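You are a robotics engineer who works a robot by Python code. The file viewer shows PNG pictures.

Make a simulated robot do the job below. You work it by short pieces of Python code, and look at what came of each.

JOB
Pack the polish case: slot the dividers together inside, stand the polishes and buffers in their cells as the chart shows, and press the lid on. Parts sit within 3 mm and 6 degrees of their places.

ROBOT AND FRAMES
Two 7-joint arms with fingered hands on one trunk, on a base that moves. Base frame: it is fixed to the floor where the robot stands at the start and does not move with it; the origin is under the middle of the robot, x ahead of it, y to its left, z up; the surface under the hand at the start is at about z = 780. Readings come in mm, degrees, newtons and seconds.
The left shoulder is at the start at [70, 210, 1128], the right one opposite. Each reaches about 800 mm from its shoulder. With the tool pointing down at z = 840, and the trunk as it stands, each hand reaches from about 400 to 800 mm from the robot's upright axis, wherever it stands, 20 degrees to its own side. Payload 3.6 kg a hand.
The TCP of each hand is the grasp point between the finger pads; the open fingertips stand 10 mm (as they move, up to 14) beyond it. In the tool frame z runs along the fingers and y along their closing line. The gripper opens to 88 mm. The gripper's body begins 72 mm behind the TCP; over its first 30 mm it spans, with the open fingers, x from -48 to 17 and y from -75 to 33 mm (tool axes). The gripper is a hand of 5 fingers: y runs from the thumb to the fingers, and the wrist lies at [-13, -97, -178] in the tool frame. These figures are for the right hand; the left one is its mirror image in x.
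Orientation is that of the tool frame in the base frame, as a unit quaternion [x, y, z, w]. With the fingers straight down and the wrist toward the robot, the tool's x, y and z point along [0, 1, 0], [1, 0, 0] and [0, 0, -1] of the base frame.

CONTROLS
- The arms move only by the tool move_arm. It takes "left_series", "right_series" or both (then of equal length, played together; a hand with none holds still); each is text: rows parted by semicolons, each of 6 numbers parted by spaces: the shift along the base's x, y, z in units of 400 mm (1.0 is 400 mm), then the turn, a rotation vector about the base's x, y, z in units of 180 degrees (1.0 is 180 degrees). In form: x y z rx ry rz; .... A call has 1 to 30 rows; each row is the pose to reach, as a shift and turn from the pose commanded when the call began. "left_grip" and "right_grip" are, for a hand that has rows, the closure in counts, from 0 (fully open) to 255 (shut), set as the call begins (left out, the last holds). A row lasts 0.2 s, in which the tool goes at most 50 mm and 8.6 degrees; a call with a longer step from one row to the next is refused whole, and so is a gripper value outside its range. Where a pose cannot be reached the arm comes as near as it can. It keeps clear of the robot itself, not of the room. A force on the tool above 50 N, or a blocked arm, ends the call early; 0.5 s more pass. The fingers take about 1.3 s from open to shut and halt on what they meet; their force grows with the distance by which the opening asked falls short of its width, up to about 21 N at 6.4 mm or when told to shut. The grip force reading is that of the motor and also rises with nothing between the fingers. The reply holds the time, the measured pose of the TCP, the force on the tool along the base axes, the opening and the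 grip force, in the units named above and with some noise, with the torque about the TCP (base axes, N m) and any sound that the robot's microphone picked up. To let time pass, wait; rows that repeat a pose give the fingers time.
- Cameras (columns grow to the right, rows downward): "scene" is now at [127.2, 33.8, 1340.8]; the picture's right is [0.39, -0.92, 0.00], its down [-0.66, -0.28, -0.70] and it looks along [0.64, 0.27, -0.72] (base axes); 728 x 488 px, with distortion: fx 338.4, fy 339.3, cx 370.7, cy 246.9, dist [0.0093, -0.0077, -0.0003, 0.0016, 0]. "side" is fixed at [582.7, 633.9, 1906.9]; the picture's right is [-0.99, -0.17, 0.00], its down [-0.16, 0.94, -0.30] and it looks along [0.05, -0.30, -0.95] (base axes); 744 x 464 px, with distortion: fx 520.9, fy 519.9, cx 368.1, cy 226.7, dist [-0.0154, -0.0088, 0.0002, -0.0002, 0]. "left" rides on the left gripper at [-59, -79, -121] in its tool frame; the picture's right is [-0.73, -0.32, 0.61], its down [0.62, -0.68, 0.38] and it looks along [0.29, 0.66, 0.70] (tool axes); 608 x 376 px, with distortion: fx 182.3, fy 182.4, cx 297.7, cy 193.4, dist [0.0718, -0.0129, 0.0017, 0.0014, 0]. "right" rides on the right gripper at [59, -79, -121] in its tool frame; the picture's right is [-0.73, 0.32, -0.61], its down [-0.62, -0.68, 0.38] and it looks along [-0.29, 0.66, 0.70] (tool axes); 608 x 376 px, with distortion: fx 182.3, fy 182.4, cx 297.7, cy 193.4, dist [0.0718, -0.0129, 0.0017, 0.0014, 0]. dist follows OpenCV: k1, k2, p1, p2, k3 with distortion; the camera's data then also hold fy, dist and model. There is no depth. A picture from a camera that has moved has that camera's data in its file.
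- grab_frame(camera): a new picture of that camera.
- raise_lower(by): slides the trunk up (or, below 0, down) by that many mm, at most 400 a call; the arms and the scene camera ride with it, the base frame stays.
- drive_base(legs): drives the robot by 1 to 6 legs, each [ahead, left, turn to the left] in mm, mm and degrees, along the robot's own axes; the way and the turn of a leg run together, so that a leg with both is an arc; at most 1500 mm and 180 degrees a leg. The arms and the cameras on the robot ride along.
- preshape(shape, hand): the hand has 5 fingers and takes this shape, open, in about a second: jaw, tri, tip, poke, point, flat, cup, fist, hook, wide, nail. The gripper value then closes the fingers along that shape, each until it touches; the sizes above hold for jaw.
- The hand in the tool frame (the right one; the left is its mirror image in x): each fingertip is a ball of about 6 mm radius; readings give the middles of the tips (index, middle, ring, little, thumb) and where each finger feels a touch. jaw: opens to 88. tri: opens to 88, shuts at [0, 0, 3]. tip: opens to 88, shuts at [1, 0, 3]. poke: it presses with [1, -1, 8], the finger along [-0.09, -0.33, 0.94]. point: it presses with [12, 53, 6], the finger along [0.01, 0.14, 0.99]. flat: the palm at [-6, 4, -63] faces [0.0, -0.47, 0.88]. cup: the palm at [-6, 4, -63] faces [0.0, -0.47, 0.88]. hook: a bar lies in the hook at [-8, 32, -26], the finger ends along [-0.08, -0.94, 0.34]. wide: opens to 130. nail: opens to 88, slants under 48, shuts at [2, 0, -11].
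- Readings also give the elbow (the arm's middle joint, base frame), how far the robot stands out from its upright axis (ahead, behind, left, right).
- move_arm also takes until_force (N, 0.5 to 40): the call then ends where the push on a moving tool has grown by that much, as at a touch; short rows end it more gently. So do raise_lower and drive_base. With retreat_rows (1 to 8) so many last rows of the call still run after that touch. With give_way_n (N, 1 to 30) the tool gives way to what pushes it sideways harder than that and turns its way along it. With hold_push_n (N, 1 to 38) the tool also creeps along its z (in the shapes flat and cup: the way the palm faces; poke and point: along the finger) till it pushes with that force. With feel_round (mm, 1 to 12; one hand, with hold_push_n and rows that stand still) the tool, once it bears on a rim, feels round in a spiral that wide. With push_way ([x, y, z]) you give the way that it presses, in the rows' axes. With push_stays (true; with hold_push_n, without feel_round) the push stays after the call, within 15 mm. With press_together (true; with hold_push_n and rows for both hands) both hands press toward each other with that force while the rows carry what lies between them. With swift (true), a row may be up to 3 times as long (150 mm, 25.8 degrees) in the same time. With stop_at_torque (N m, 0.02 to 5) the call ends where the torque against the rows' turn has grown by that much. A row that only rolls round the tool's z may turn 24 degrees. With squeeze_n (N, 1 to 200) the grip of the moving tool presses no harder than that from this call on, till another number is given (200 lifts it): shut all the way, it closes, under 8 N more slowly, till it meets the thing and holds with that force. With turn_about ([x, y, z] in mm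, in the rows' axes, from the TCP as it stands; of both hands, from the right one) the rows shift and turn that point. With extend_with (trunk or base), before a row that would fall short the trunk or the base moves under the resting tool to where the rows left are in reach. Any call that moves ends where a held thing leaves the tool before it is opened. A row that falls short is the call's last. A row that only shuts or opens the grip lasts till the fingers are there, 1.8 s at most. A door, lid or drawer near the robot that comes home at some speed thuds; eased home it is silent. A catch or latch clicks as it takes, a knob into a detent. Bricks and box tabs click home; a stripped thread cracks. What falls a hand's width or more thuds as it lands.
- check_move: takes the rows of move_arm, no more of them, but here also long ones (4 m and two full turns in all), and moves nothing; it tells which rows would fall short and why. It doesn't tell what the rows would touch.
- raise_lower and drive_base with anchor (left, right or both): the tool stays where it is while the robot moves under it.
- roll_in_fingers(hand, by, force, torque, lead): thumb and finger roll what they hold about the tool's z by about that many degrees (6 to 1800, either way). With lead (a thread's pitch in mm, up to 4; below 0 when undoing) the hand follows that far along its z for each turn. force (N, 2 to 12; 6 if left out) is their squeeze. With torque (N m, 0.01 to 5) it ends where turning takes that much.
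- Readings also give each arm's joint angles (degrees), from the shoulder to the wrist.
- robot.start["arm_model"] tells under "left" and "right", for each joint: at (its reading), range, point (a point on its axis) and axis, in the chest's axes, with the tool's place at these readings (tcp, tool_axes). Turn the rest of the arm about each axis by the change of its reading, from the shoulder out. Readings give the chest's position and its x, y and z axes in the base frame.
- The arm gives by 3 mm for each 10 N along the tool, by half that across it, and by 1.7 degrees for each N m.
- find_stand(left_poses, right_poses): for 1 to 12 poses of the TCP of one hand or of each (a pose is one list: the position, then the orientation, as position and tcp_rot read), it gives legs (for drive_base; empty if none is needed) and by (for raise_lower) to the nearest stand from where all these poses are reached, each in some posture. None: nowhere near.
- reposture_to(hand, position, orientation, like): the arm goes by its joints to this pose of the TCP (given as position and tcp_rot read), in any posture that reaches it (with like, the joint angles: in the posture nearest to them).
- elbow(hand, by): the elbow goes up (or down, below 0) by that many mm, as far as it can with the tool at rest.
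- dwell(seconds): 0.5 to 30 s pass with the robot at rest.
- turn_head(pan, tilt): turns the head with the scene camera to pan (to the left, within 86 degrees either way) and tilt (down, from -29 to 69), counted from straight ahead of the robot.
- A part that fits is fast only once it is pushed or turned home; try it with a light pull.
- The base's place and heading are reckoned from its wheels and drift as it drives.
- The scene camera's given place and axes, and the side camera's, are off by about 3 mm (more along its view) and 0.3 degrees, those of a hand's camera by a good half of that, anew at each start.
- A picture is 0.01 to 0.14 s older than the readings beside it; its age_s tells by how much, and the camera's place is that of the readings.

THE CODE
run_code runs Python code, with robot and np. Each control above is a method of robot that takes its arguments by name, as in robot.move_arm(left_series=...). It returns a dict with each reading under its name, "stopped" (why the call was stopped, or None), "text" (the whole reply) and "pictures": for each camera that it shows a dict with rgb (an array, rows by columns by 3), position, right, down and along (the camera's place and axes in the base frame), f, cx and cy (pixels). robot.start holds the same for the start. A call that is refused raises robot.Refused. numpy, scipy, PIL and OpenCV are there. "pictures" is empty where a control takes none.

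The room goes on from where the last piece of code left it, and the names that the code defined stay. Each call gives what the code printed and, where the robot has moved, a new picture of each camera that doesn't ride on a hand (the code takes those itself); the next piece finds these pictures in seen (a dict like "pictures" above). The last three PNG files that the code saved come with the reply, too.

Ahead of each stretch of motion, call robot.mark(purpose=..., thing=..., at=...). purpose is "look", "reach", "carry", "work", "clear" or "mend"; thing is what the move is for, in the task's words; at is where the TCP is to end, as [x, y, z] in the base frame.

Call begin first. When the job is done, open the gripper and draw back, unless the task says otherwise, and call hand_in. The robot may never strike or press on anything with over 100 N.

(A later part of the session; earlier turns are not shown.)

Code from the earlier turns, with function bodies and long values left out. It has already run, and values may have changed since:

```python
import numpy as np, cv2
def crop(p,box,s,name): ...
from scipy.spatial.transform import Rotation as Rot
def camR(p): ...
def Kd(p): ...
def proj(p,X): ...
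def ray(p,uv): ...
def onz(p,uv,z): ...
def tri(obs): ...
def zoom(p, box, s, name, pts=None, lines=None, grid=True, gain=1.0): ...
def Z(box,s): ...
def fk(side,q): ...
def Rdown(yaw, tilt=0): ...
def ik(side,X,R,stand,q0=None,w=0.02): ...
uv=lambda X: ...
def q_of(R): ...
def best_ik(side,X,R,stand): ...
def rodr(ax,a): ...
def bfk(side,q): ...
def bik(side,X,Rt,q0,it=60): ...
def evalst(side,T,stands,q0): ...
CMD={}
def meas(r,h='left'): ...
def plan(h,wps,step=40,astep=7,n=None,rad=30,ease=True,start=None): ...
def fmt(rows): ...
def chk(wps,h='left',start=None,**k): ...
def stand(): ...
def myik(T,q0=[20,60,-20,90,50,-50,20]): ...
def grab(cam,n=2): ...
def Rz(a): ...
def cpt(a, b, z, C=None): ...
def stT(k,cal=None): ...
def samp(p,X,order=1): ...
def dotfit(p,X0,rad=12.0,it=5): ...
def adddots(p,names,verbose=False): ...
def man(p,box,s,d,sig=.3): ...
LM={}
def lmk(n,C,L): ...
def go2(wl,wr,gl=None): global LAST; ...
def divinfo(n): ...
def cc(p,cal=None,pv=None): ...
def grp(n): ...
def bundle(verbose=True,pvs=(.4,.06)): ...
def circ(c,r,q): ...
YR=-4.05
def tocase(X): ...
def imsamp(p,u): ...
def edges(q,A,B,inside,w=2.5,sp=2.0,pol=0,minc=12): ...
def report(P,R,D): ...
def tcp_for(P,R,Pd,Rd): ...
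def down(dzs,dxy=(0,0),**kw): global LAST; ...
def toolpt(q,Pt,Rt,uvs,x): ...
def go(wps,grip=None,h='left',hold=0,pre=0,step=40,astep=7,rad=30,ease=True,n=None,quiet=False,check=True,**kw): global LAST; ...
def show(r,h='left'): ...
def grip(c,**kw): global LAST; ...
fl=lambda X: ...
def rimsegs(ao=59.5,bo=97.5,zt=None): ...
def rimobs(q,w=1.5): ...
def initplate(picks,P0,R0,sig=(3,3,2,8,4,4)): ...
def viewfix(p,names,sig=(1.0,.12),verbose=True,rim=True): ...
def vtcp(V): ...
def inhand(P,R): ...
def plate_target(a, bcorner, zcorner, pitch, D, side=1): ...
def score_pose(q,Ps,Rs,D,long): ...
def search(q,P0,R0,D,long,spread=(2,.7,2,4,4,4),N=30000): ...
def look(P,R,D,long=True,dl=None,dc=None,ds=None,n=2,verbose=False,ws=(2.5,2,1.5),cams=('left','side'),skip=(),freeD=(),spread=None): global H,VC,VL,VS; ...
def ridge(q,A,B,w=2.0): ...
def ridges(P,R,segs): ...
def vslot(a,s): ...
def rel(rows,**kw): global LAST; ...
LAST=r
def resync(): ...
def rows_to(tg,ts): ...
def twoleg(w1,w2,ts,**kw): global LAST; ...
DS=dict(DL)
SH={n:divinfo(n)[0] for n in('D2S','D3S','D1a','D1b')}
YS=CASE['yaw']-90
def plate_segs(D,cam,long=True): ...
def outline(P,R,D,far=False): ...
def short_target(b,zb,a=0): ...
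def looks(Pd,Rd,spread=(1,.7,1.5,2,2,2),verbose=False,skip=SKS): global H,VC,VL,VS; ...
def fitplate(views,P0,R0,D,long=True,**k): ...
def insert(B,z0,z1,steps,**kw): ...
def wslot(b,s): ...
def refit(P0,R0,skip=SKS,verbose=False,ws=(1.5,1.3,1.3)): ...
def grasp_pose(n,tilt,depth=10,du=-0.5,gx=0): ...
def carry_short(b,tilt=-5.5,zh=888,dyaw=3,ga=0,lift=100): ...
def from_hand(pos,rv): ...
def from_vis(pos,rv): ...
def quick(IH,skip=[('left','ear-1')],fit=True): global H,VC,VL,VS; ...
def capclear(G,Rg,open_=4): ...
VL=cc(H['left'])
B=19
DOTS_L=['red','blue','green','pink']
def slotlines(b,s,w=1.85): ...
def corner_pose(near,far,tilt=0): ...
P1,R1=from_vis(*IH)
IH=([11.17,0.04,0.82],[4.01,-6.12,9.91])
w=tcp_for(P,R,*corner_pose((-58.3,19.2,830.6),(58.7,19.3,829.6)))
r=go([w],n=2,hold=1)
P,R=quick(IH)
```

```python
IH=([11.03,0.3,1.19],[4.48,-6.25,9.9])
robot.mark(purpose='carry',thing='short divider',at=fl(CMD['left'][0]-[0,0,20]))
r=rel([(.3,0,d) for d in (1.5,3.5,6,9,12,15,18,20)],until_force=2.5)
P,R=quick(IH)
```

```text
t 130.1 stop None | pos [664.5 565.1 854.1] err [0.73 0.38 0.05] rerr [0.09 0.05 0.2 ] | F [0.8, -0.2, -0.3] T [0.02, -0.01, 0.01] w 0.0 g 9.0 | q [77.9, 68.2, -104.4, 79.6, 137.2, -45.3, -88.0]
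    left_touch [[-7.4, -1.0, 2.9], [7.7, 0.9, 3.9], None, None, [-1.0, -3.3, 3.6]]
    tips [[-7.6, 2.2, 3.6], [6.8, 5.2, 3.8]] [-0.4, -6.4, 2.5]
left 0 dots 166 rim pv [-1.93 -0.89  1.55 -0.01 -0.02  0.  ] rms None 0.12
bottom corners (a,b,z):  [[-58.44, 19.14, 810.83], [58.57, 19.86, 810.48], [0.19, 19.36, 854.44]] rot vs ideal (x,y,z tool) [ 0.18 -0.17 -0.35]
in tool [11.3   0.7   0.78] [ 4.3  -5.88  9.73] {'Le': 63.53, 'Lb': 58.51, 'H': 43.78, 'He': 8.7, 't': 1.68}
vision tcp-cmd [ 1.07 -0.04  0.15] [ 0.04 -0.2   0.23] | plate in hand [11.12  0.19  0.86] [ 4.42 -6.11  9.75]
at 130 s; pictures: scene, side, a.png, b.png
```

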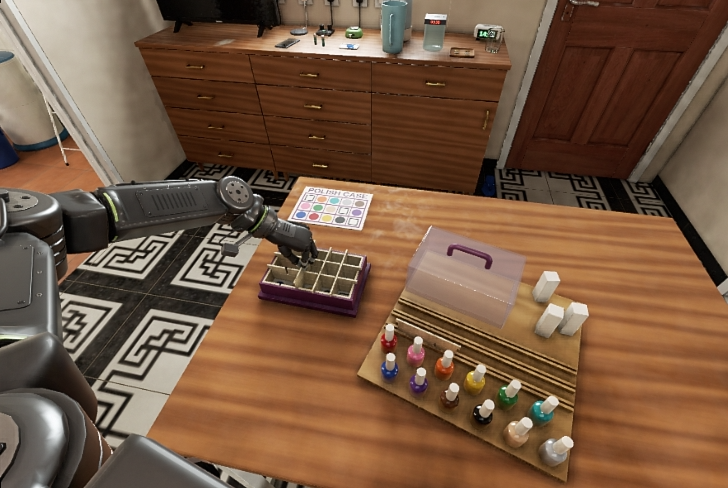

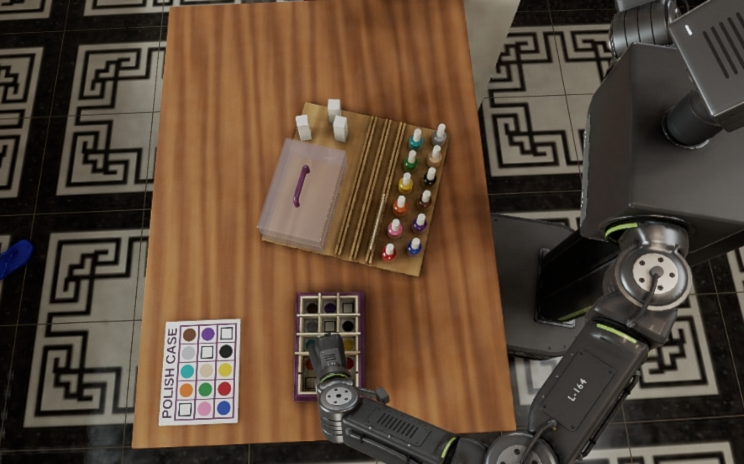

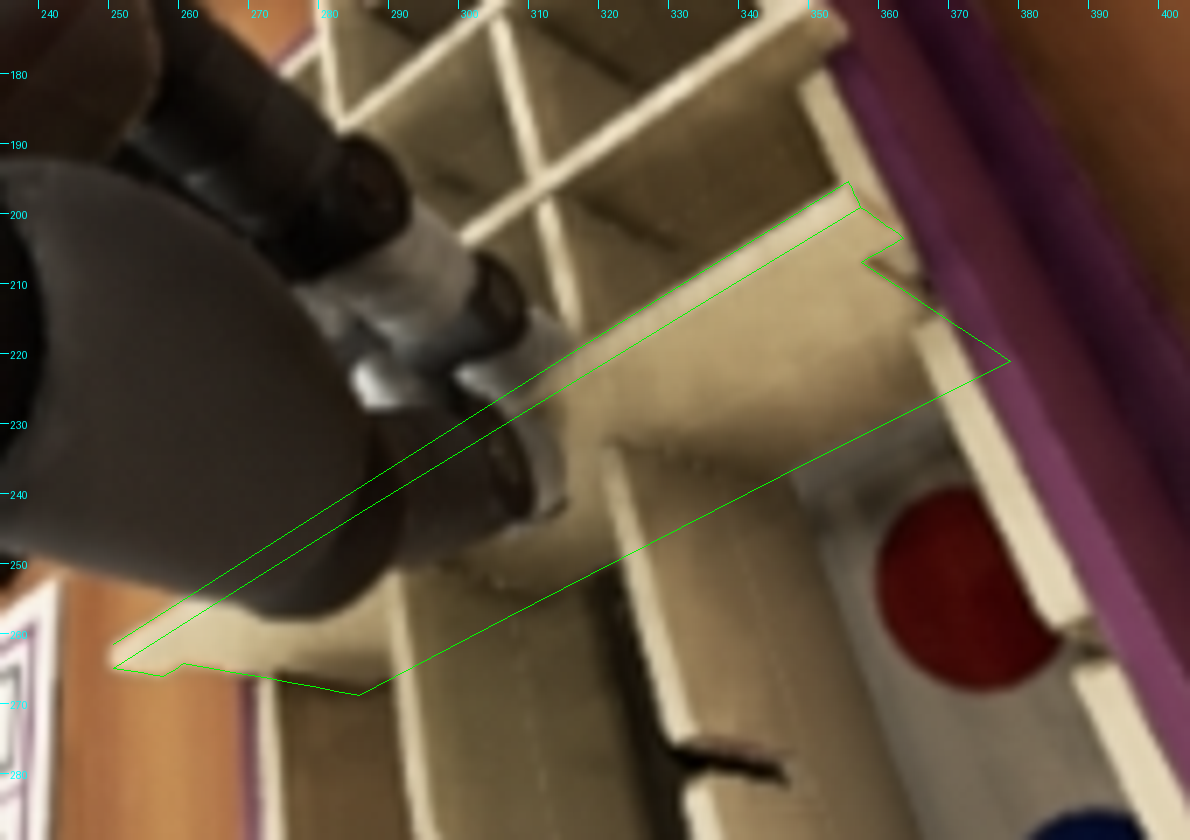

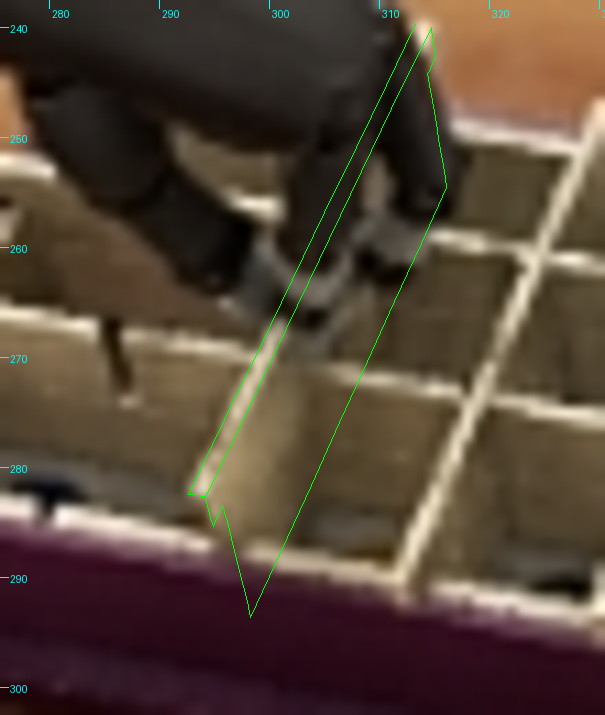

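```python
robot.mark(purpose='clear',thing='short divider',at=fl(CMD['left'][0]))
r=grip(214)
H={c:grab(c,2) for c in ['left','scene','side']}
VL=viewfix(H['left'],DOTS_L)
zoom(VL,(235,170,405,290),7,'a.png',lines=outline(*short_target(B,797.5),DS))
```

```text
t 131.7 stop None | pos [664.4 565.1 854.1] err [0.63 0.38 0.05] rerr [0.09 0.05 0.2 ] | F [0.4, -0.02, -0.02] T [0.02, 0.02, 0.0] w 12.2 g 0.1 | q [77.9, 68.2, -104.4, 79.6, 137.2, -45.2, -88.0]
    tips [[-7.7, 12.9, 4.5], [6.9, 13.6, 4.2], [21.0, -6.2, -48.3], [30.5, -6.8, -52.2], [-0.6, -14.3, 3.0]]
left 0 dots 164 rim pv [-1.95 -0.91  1.4  -0.01 -0.02  0.  ] rms None 0.13
at 132 s; pictures: scene, side, a.png
```

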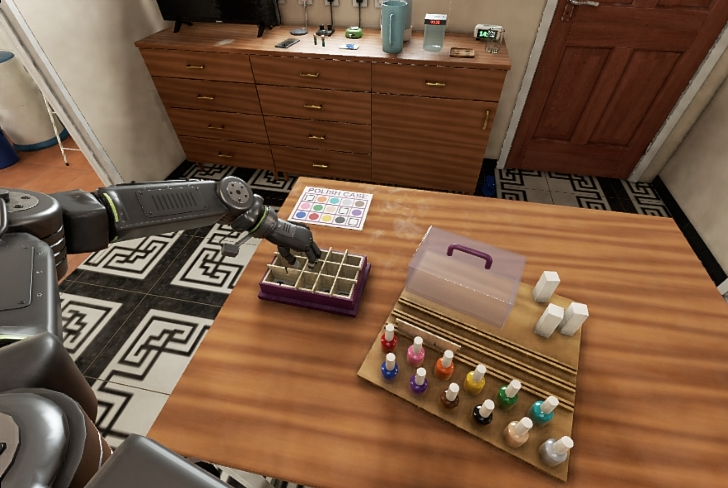

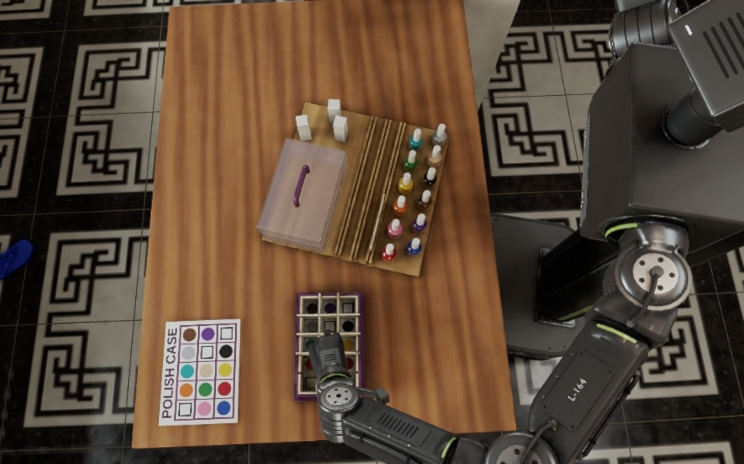

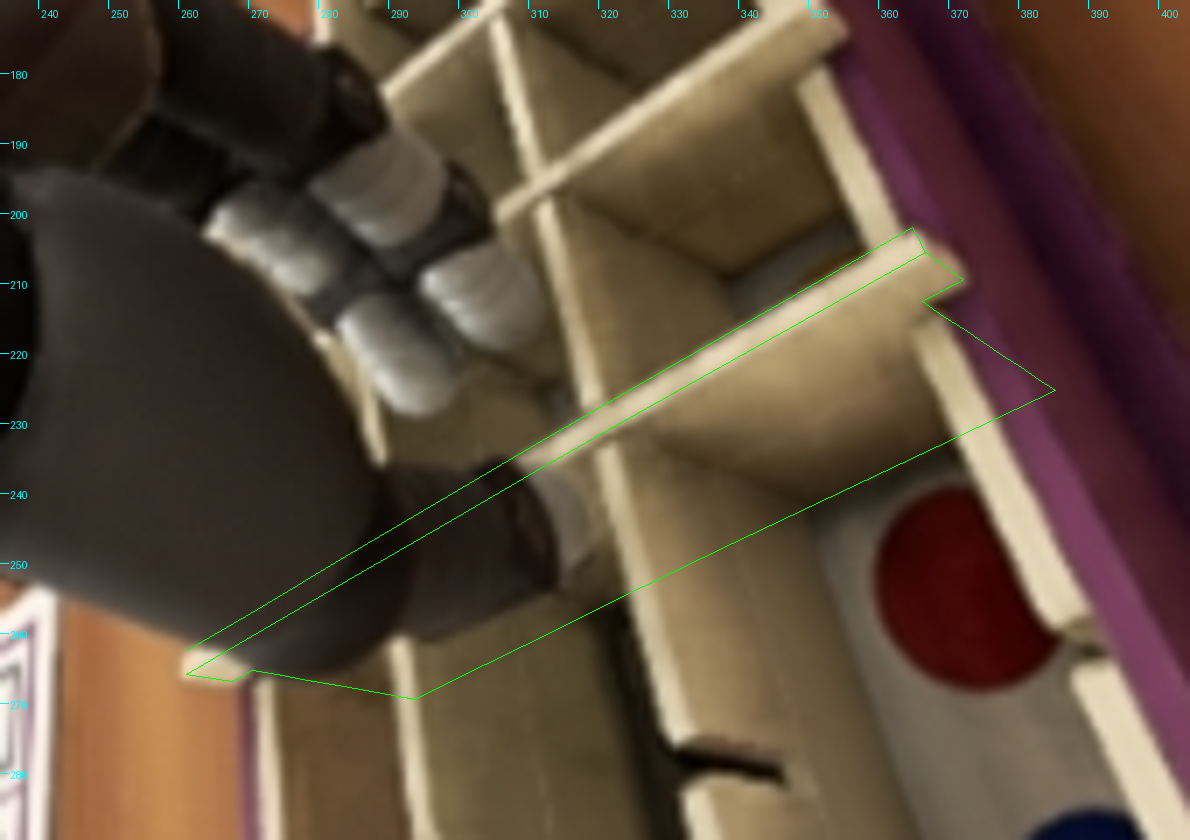

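```python
GX=-13
G,_=grasp_pose('D1a',-5,depth=10,gx=GX); Rg=Rdown(YR+3.5,-5)
print(G,capclear(G,Rg))
p0,R0=CMD['left']
wp=[(p0+[0,0,60],R0,30),(G+[0,0,95],Rg,45),(G+[0,0,24],Rg)]
t=chk(wp+[(G,Rg)])
if t.startswith('every row'):
    robot.mark(purpose='reach',thing='short divider',at=fl(G))
    r=go(wp,hold=1,astep=7.5)
    H={c:grab(c,2) for c in ['left','scene','side']}
    VL=cc(H['left'])
    Ps=SH['D1a']; Rs=Rdown(YR)
    zoom(VL,(200,130,470,376),4.4,'a.png',lines=outline(Ps,Rs,DS),pts=[LM[n] for n in ['pink','orange','red']])
    u=proj(cc(H['scene']),Ps)[0].round().astype(int); zoom(cc(H['scene']),(u[0]-70,u[1]-70,u[0]+70,u[1]+60),7,'b.png',lines=outline(Ps,Rs,DS))
    print(r['left_fingertips'])
```

```text
[622.22 262.66 828.5 ] [('red', np.float64(59.8)), ('pink', np.float64(6.4)), ('orange', np.float64(11.1)), ('yellow', np.float64(62.1)), ('green', 99), ('teal', 99)]
15 every row is in reach
left fingertips at the last pose, as now bent (base frame): [[636.0, 257.0, 825.0], [636.0, 271.0, 825.0], [613.0, 285.0, 875.0], [611.0, 295.0, 879.0], [609.0, 264.0, 824.0]]
t 136.0 stop None | pos [622.4 264.7 851.4] err [ 0.18  2.04 -1.1 ] rerr [-0.06  0.38  0.14] | F [-0.6, -0.4, -0.8] T [0.02, 0.01, 0.0] w 12.2 g 0.0 | q [83.2, 28.7, -116.0, 117.1, 26.8, -75.5, 108.1]
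[[-7.7, 12.9, 4.5], [6.9, 13.6, 4.2], [20.9, -6.1, -46.8], [30.1, -7.0, -52.1], [-0.6, -14.3, 3.0]]
at 136 s; pictures: scene, side, a.png, b.png
```

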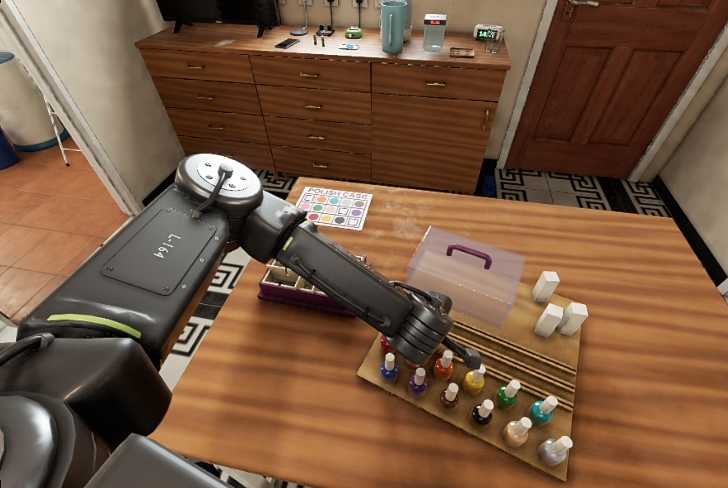

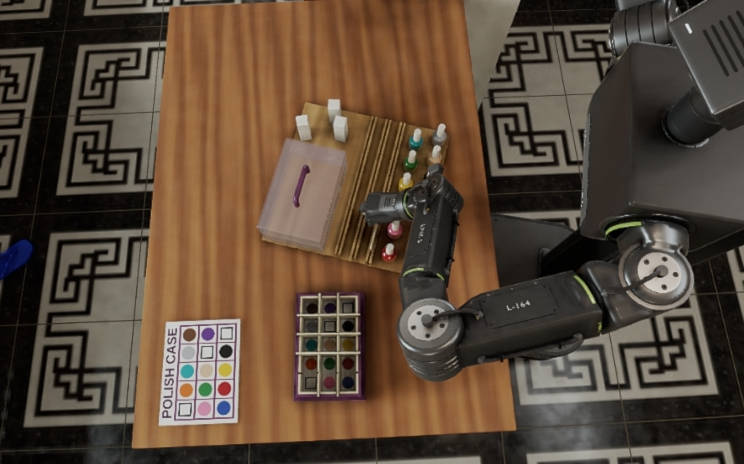

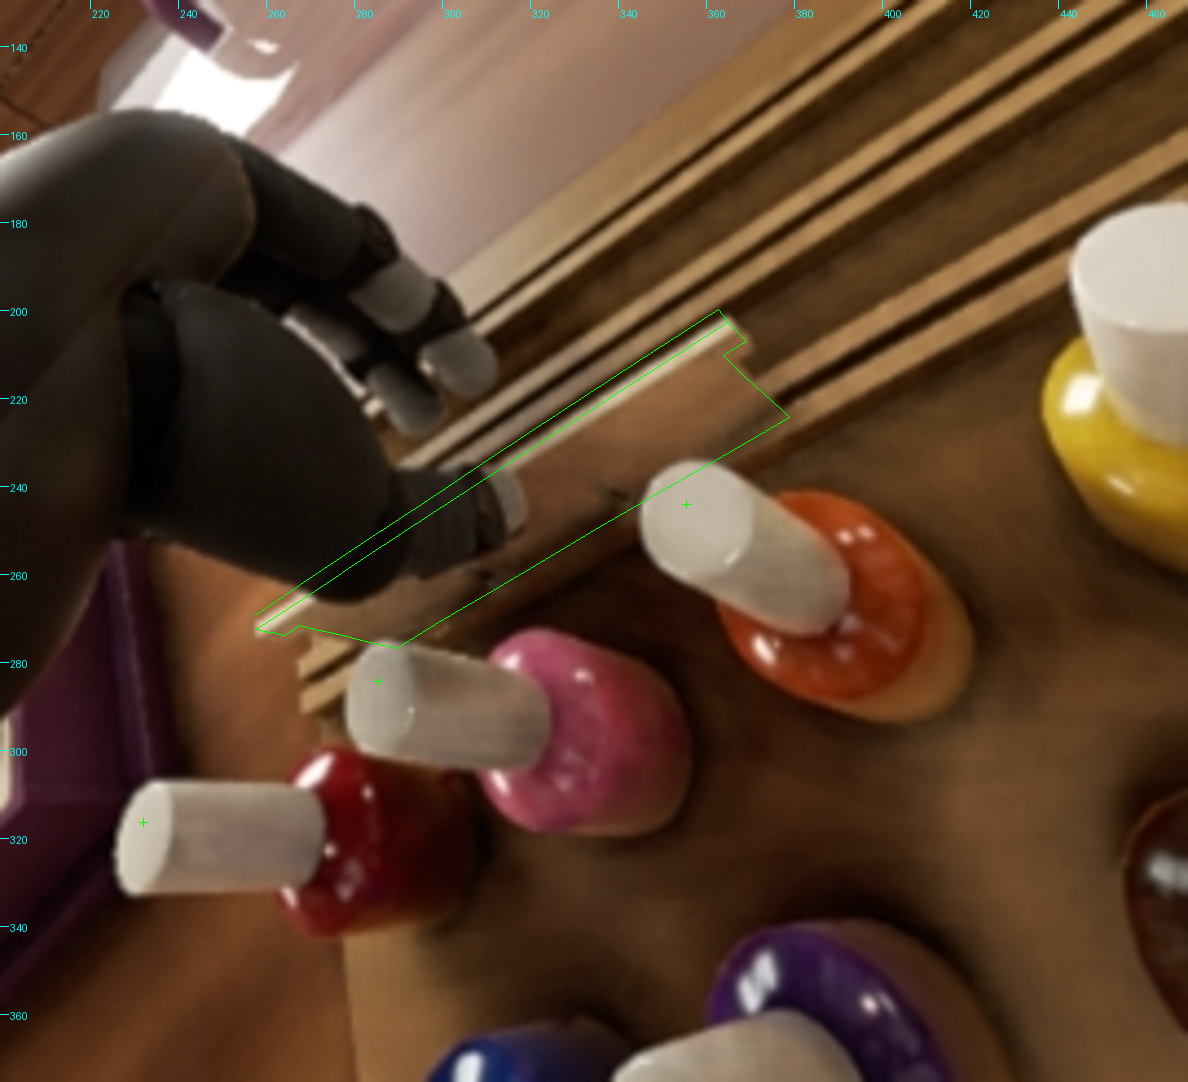

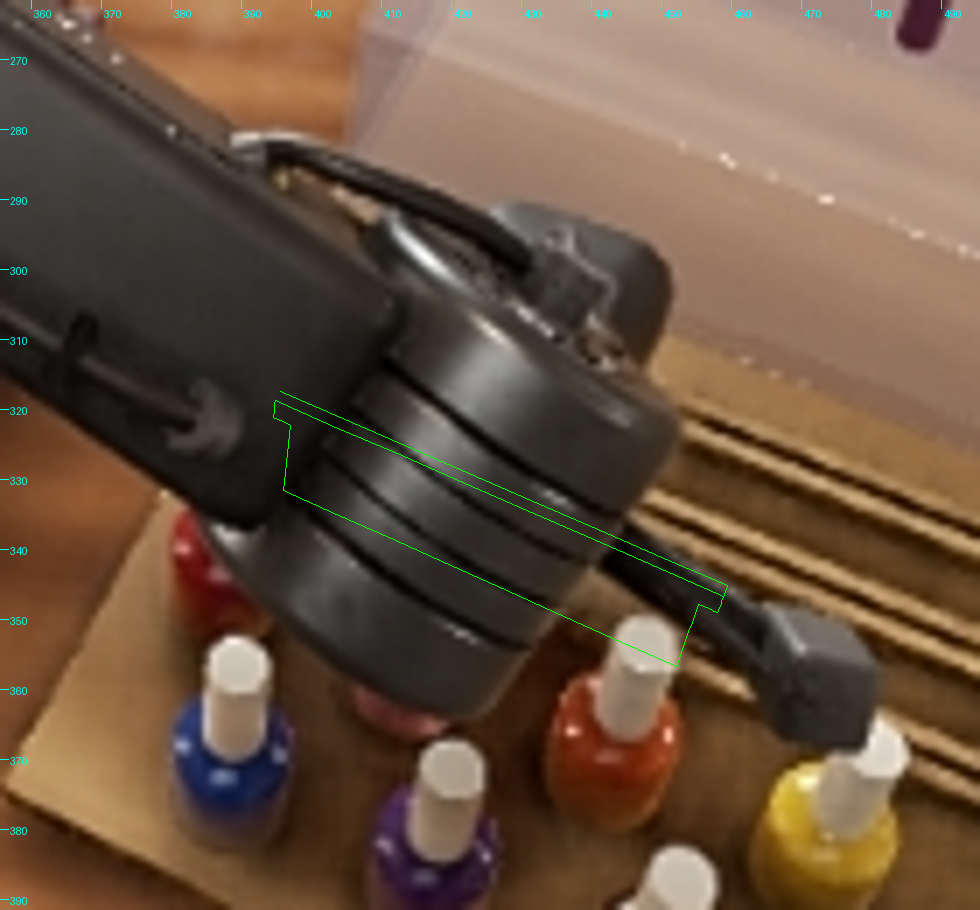

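```python
HB3=H
G=G+[.3,0,0]
r=go([(G,Rg)],n=4)
HB4=grab('left',2)
r=grip(255,squeeze_n=9)
HG2=grab('left',2); zoom(cc(HG2),(200,130,470,376),4.4,'a.png',lines=outline(Ps,Rs,DS),pts=[LM[n] for n in ['pink','orange','red']])
```

```text
t 137.1 stop None | pos [623.2 263.6 829.1] err [0.68 0.94 0.6 ] rerr [0.1  0.38 0.15] | F [-1.4, 0.0, -0.3] T [-0.01, 0.02, 0.02] w 12.2 g 0.1 | q [81.5, 27.5, -117.9, 114.6, 24.5, -74.0, 109.6]
t 138.1 stop None | pos [623.2 263.5 829. ] err [0.68 0.84 0.5 ] rerr [-0.06  0.38  0.14] | F [-0.09, 0.0, 0.17] T [-0.03, 0.0, -0.03] w 0.2 g 8.9 | q [81.5, 27.5, -117.9, 114.6, 24.5, -73.9, 109.6]
    left_touch [[-7.4, 0.9, 3.1], [7.6, 2.0, 3.1], None, None, [0.1, -2.0, 2.8]]
    tips [[-6.7, 4.6, 3.2], [7.4, 4.5, 4.6], [21.0, -5.6, -49.2], [31.0, -6.7, -52.8], [-0.2, -6.1, 2.9]]
at 138 s; pictures: scene, side, a.png
```

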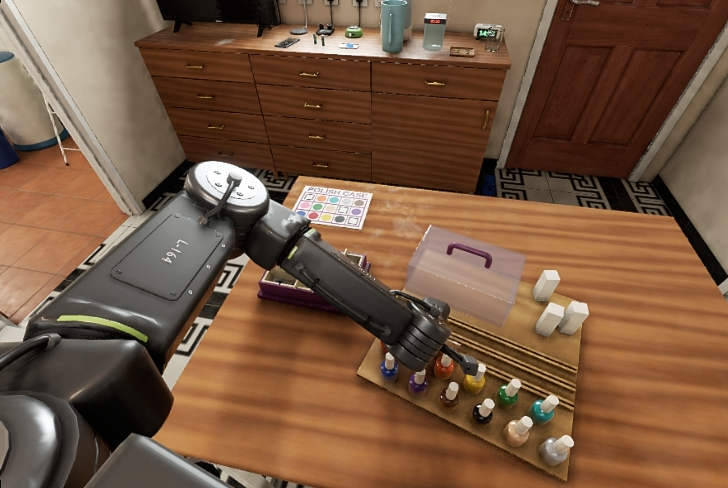

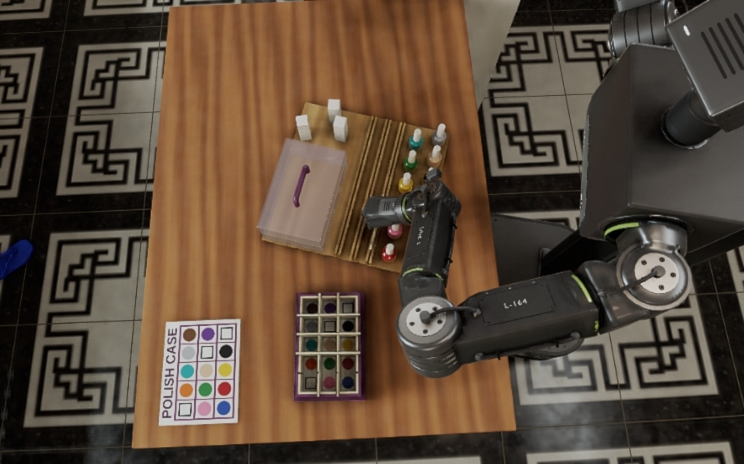

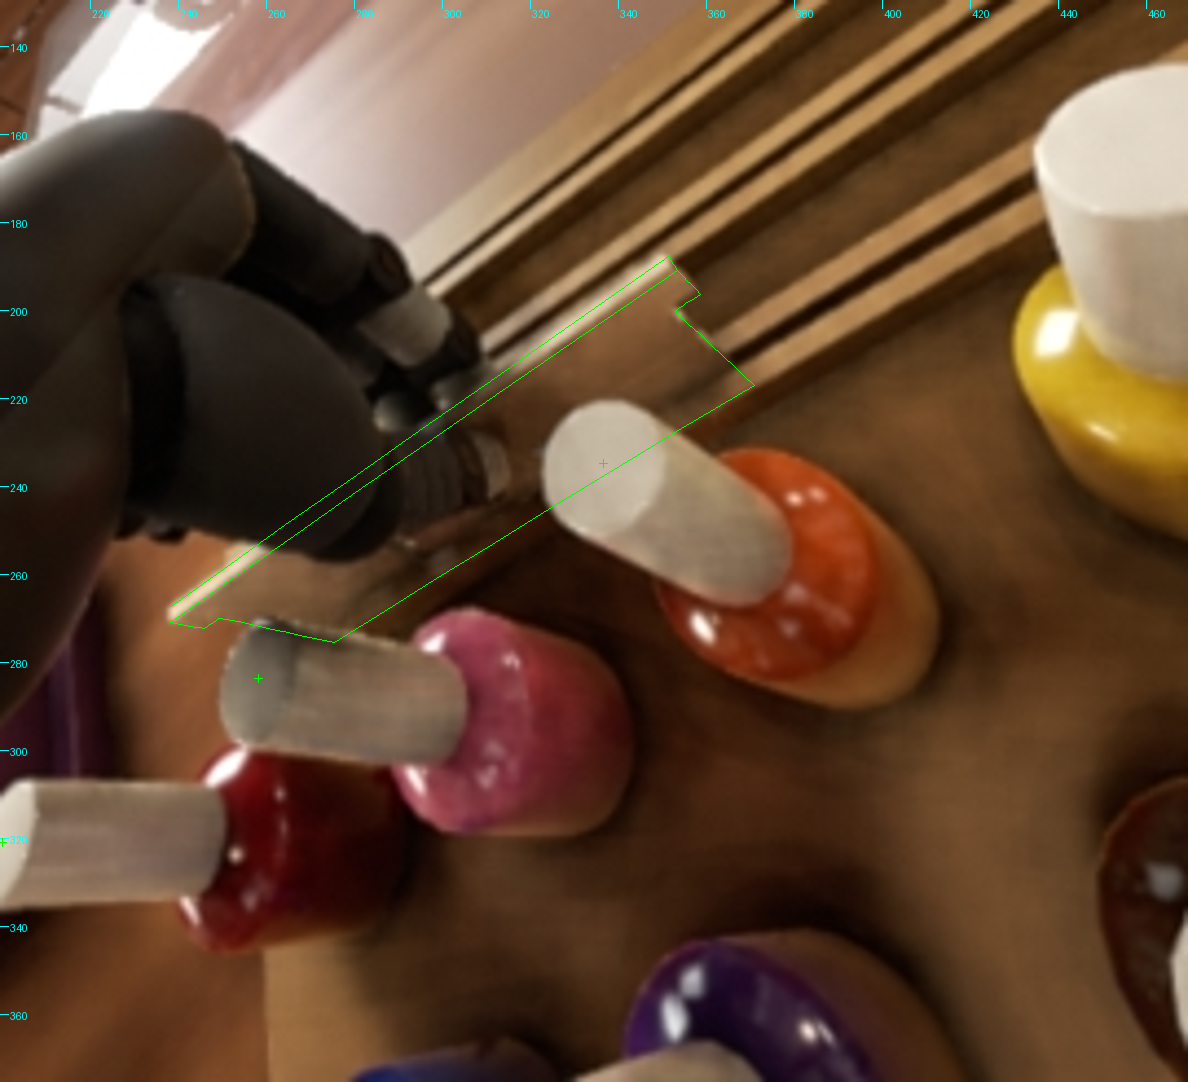

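```python
def go_lift(lifts,wps,h='left',hold=0,step=40,astep=7,**kw):
    """a gentle straight lift by the listed heights, flowing on into the waypoints"""
    global LAST
    p0,R0=CMD[h]; rows,end=plan(h,wps,step,astep,start=(p0+[0,0,lifts[-1]],R0)); rows[:,2]+=lifts[-1]
    rows=np.vstack([[[0,0,z,0,0,0] for z in lifts],rows])
    t=robot.check_move(**{h+'_series':fmt(rows)})['text']
    if not t.startswith('every row'): raise RuntimeError(t)
    rows=np.vstack([rows]+[rows[-1]]*hold); assert len(rows)<=30,len(rows)
    r=robot.move_arm(**{h+'_series':fmt(rows)},**kw); LAST=r; CMD[h]=end; show(r,h)
    if r['stopped']: CMD[h]=meas(r,h)
    return r
B=57
DOTS_L=['blue','pink']; DOTS_S=['black','yellow']
T=cpt(-13.5,B,892); p0,R0=CMD['left']; Rh=Rdown(YS+3.5,-5.5)
robot.mark(purpose='carry',thing='short divider',at=fl(cpt(-13.5,B,850)))
r=go_lift([2.5,7,14],[(p0+[0,0,107],R0,30),(T+[0,0,40],Rh,25),(T,Rh)],hold=2,astep=7.5); print(r['left_fingertips'])
P,R=looks(*from_hand([12.5,-.2,-4.5],[6,-1,4]),spread=(1.5,.7,2.5,2,3,2.5),skip=[('left','ear-1')])
```

```text
t 143.0 stop None | pos [655.2 604.  892. ] err [0.08 1.05 0.  ] rerr [0.13 0.46 0.17] | F [0.16, 0.11, -0.68] T [0.05, -0.01, -0.02] w 0.2 g 8.5 | q [86.5, 66.9, -110.1, 68.7, 143.9, -64.2, -95.0]
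    left_touch [[-6.8, 1.3, 1.9], [5.8, 0.3, 3.4], None, None, [0.2, -2.2, 3.5]]
[[-6.7, 4.9, 4.1], [6.4, 4.8, 2.9], [20.7, -3.2, -54.7], [31.5, -5.5, -59.8], [0.0, -6.2, 1.8]]
left 0 dots 104 rim pv [-1.97 -1.67  0.31 -0.06  0.05 -0.01] rms None 0.11
scene 0 dots 60 rim pv [ 0.05  0.02  0.05  0.01  0.   -0.02] rms None 0.17
side 0 dots 93 rim pv [ 0.   -0.02  0.04 -0.   -0.    0.  ] rms None 0.15
search [-0.88  0.58 -1.91 -1.18  1.22 -2.22] 11.28
bottom corners (a,b,z):  [[-59.51, 55.95, 854.31], [57.41, 60.57, 854.9], [-1.28, 58.31, 898.39]] rot vs ideal (x,y,z tool) [-0.07  0.29 -2.27]
in tool [11.91  1.07 -6.4 ] [5.19 0.64 1.44] {'Le': 63.53, 'Lb': 58.51, 'H': 43.78, 'He': 8.7, 't': 1.68}
vision tcp-cmd [ 0.81  0.38 -1.03] [0.09 0.11 0.14] | plate in hand [11.39  0.34 -7.44] [5.3  0.32 1.39]
at 143 s; pictures: scene, side, a.png, b.png
```

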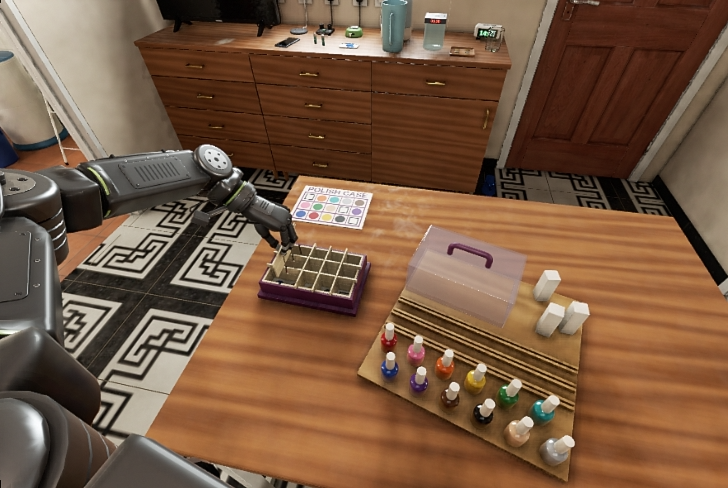

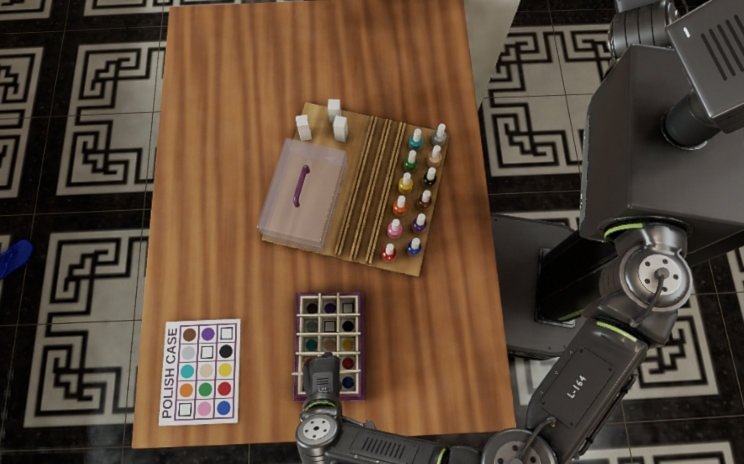

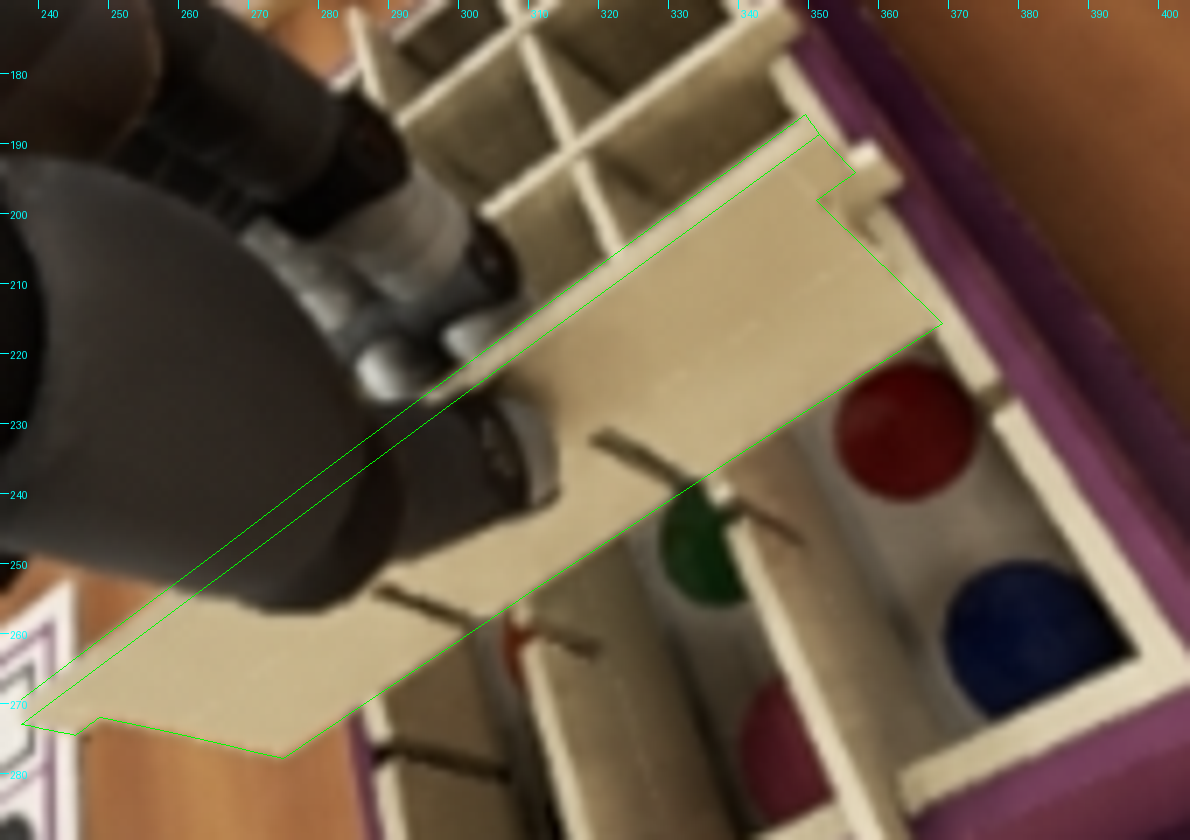

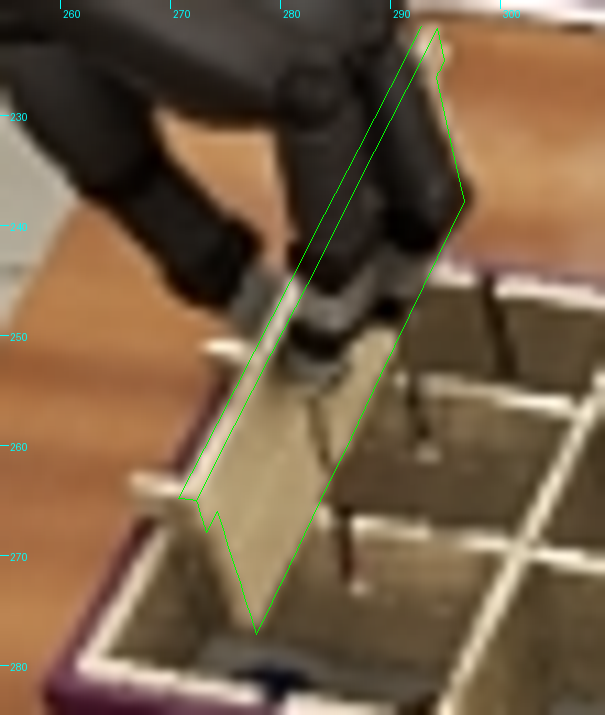

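```python
IH=([11.39,0.34,-7.44],[5.3,0.32,1.39])
off=np.array([-.15,-.35,.7])
w1=tcp_for(P+off,R,*corner_pose((-58.5,57.1,846),(58.5,57.4,846))); w2=tcp_for(P+off,R,*corner_pose((-58.5,57.1,833.2),(58.5,57.4,833.2)))
r=go([(w1[0],w1[1],2),w2],hold=1,astep=2.5,step=7); print(r['left_fingertips'])
P,R=quick(IH)
```

```text
t 144.5 stop None | pos [658.2 603.7 868.6] err [ 1.62  0.78 -1.36] rerr [0.13 0.17 0.2 ] | F [-1.0, 0.1, 0.3] T [-0.02, 0.02, -0.02] w 0.2 g 9.1 | q [82.4, 63.9, -109.0, 64.1, 145.5, -65.2, -99.5]
    left_touch [[-6.8, 1.9, 3.3], [6.3, 0.7, 2.8], None, None, [-0.2, -2.1, 3.4]]
[[-6.7, 4.9, 4.1], [6.4, 4.8, 2.9], [20.7, -3.2, -54.7], [31.5, -5.5, -59.8], [0.0, -6.2, 1.8]]
left 0 dots 108 rim pv [-1.35 -0.69  1.24 -0.04  0.    0.01] rms None 0.19
bottom corners (a,b,z):  [[-58.08, 56.72, 832.67], [58.93, 57.22, 832.92], [0.33, 56.86, 876.58]] rot vs ideal (x,y,z tool) [ 0.14  0.12 -0.24]
in tool [10.6   1.36 -7.97] [5.4  0.5  1.36] {'Le': 63.53, 'Lb': 58.51, 'H': 43.78, 'He': 8.7, 't': 1.68}
vision tcp-cmd [ 1.28 -0.5  -1.02] [-0.01  0.02  0.12] | plate in hand [11.22  0.16 -7.73] [5.56 0.38 1.27]
at 144 s; pictures: scene, side, a.png, b.png
```

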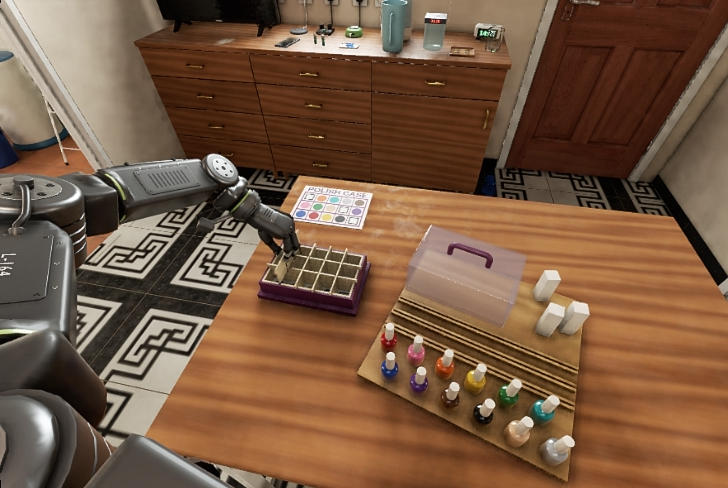

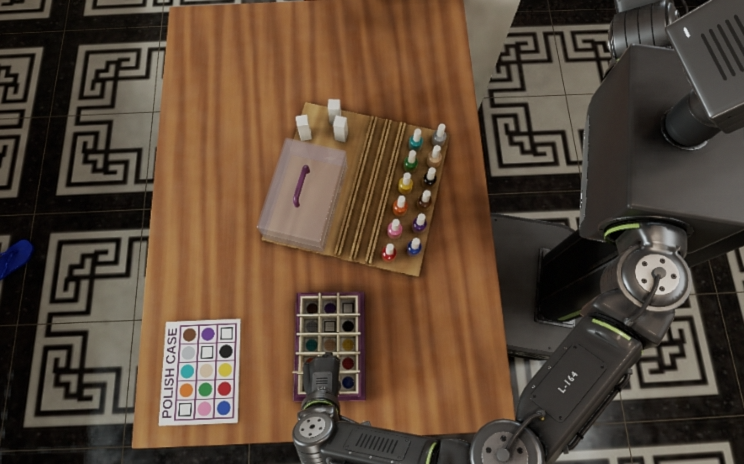

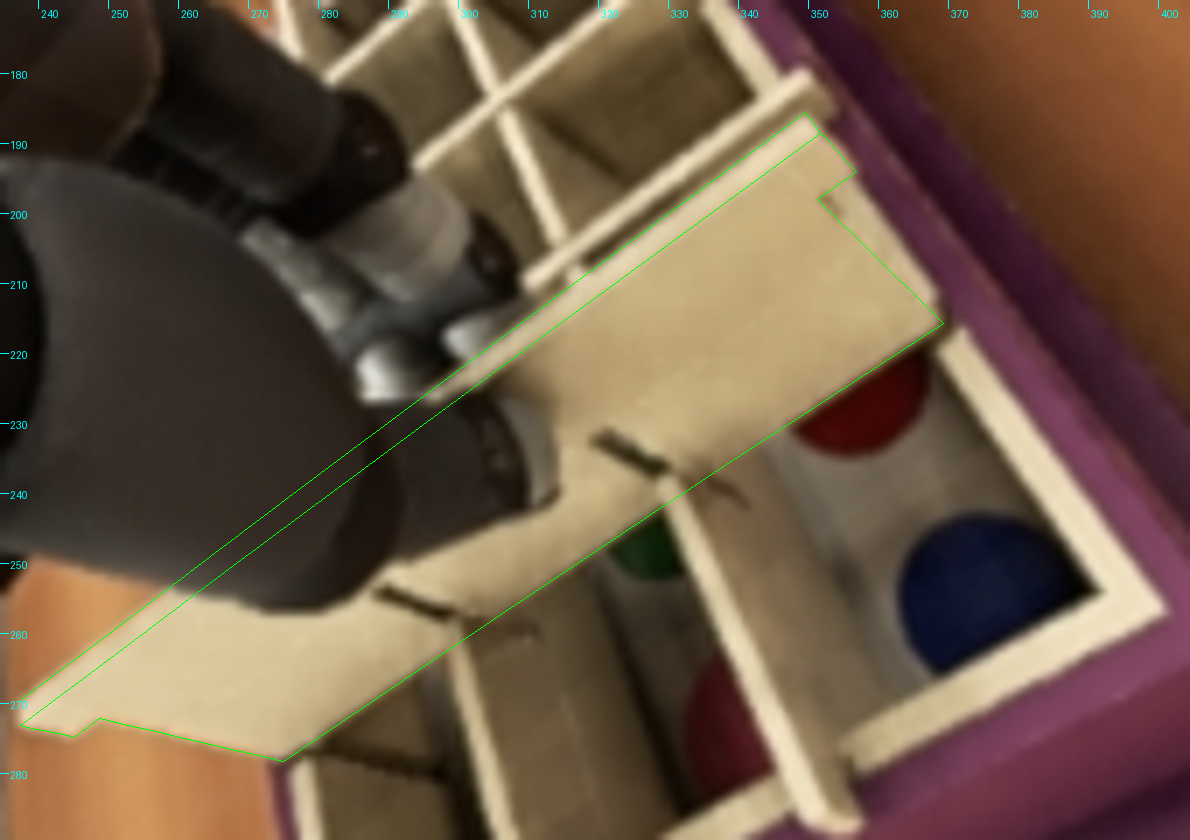

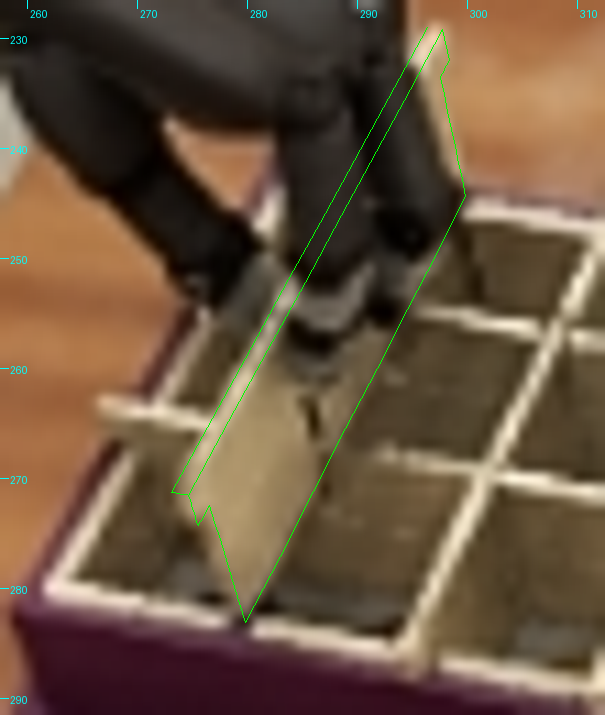

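```python
IH=([11.22,0.16,-7.73],[5.56,0.38,1.27])
r=rel([(-.4,.4,d) for d in (.7,2,3.5,5.5,8,11,14,16)],until_force=2.5)
P,R=quick(IH)
```

```text
t 146.5 stop None | pos [656.6 603.2 853.6] err [ 0.49 -0.04 -0.36] rerr [0.13 0.17 0.2 ] | F [-0.1, -0.2, 0.4] T [0.01, 0.0, 0.0] w 0.2 g 8.9 | q [79.8, 62.9, -108.2, 62.4, 146.4, -64.5, -101.4]
    left_touch [[-7.5, 1.3, 3.2], [8.1, 0.7, 2.8], None, None, [-0.3, -1.7, 2.7]]
    tips [[-6.7, 4.9, 4.1], [7.9, 4.8, 3.2]] [-0.3, -5.2, 2.9]
left 0 dots 56 rim pv [-1.42 -0.54  1.71 -0.06 -0.   -0.  ] rms None 0.11
bottom corners (a,b,z):  [[-58.23, 56.58, 816.59], [58.76, 58.44, 816.39], [0.34, 57.4, 860.27]] rot vs ideal (x,y,z tool) [ 0.14 -0.1  -0.91]
in tool [12.3   0.55 -6.75] [5.4  0.31 0.68] {'Le': 63.53, 'Lb': 58.51, 'H': 43.78, 'He': 8.7, 't': 1.68}
vision tcp-cmd [ 0.83  0.34 -0.05] [-0.    0.08  0.1 ] | plate in hand [11.9   0.81 -6.4 ] [5.55 0.25 0.58]
at 147 s; pictures: scene, side, a.png, b.png
```

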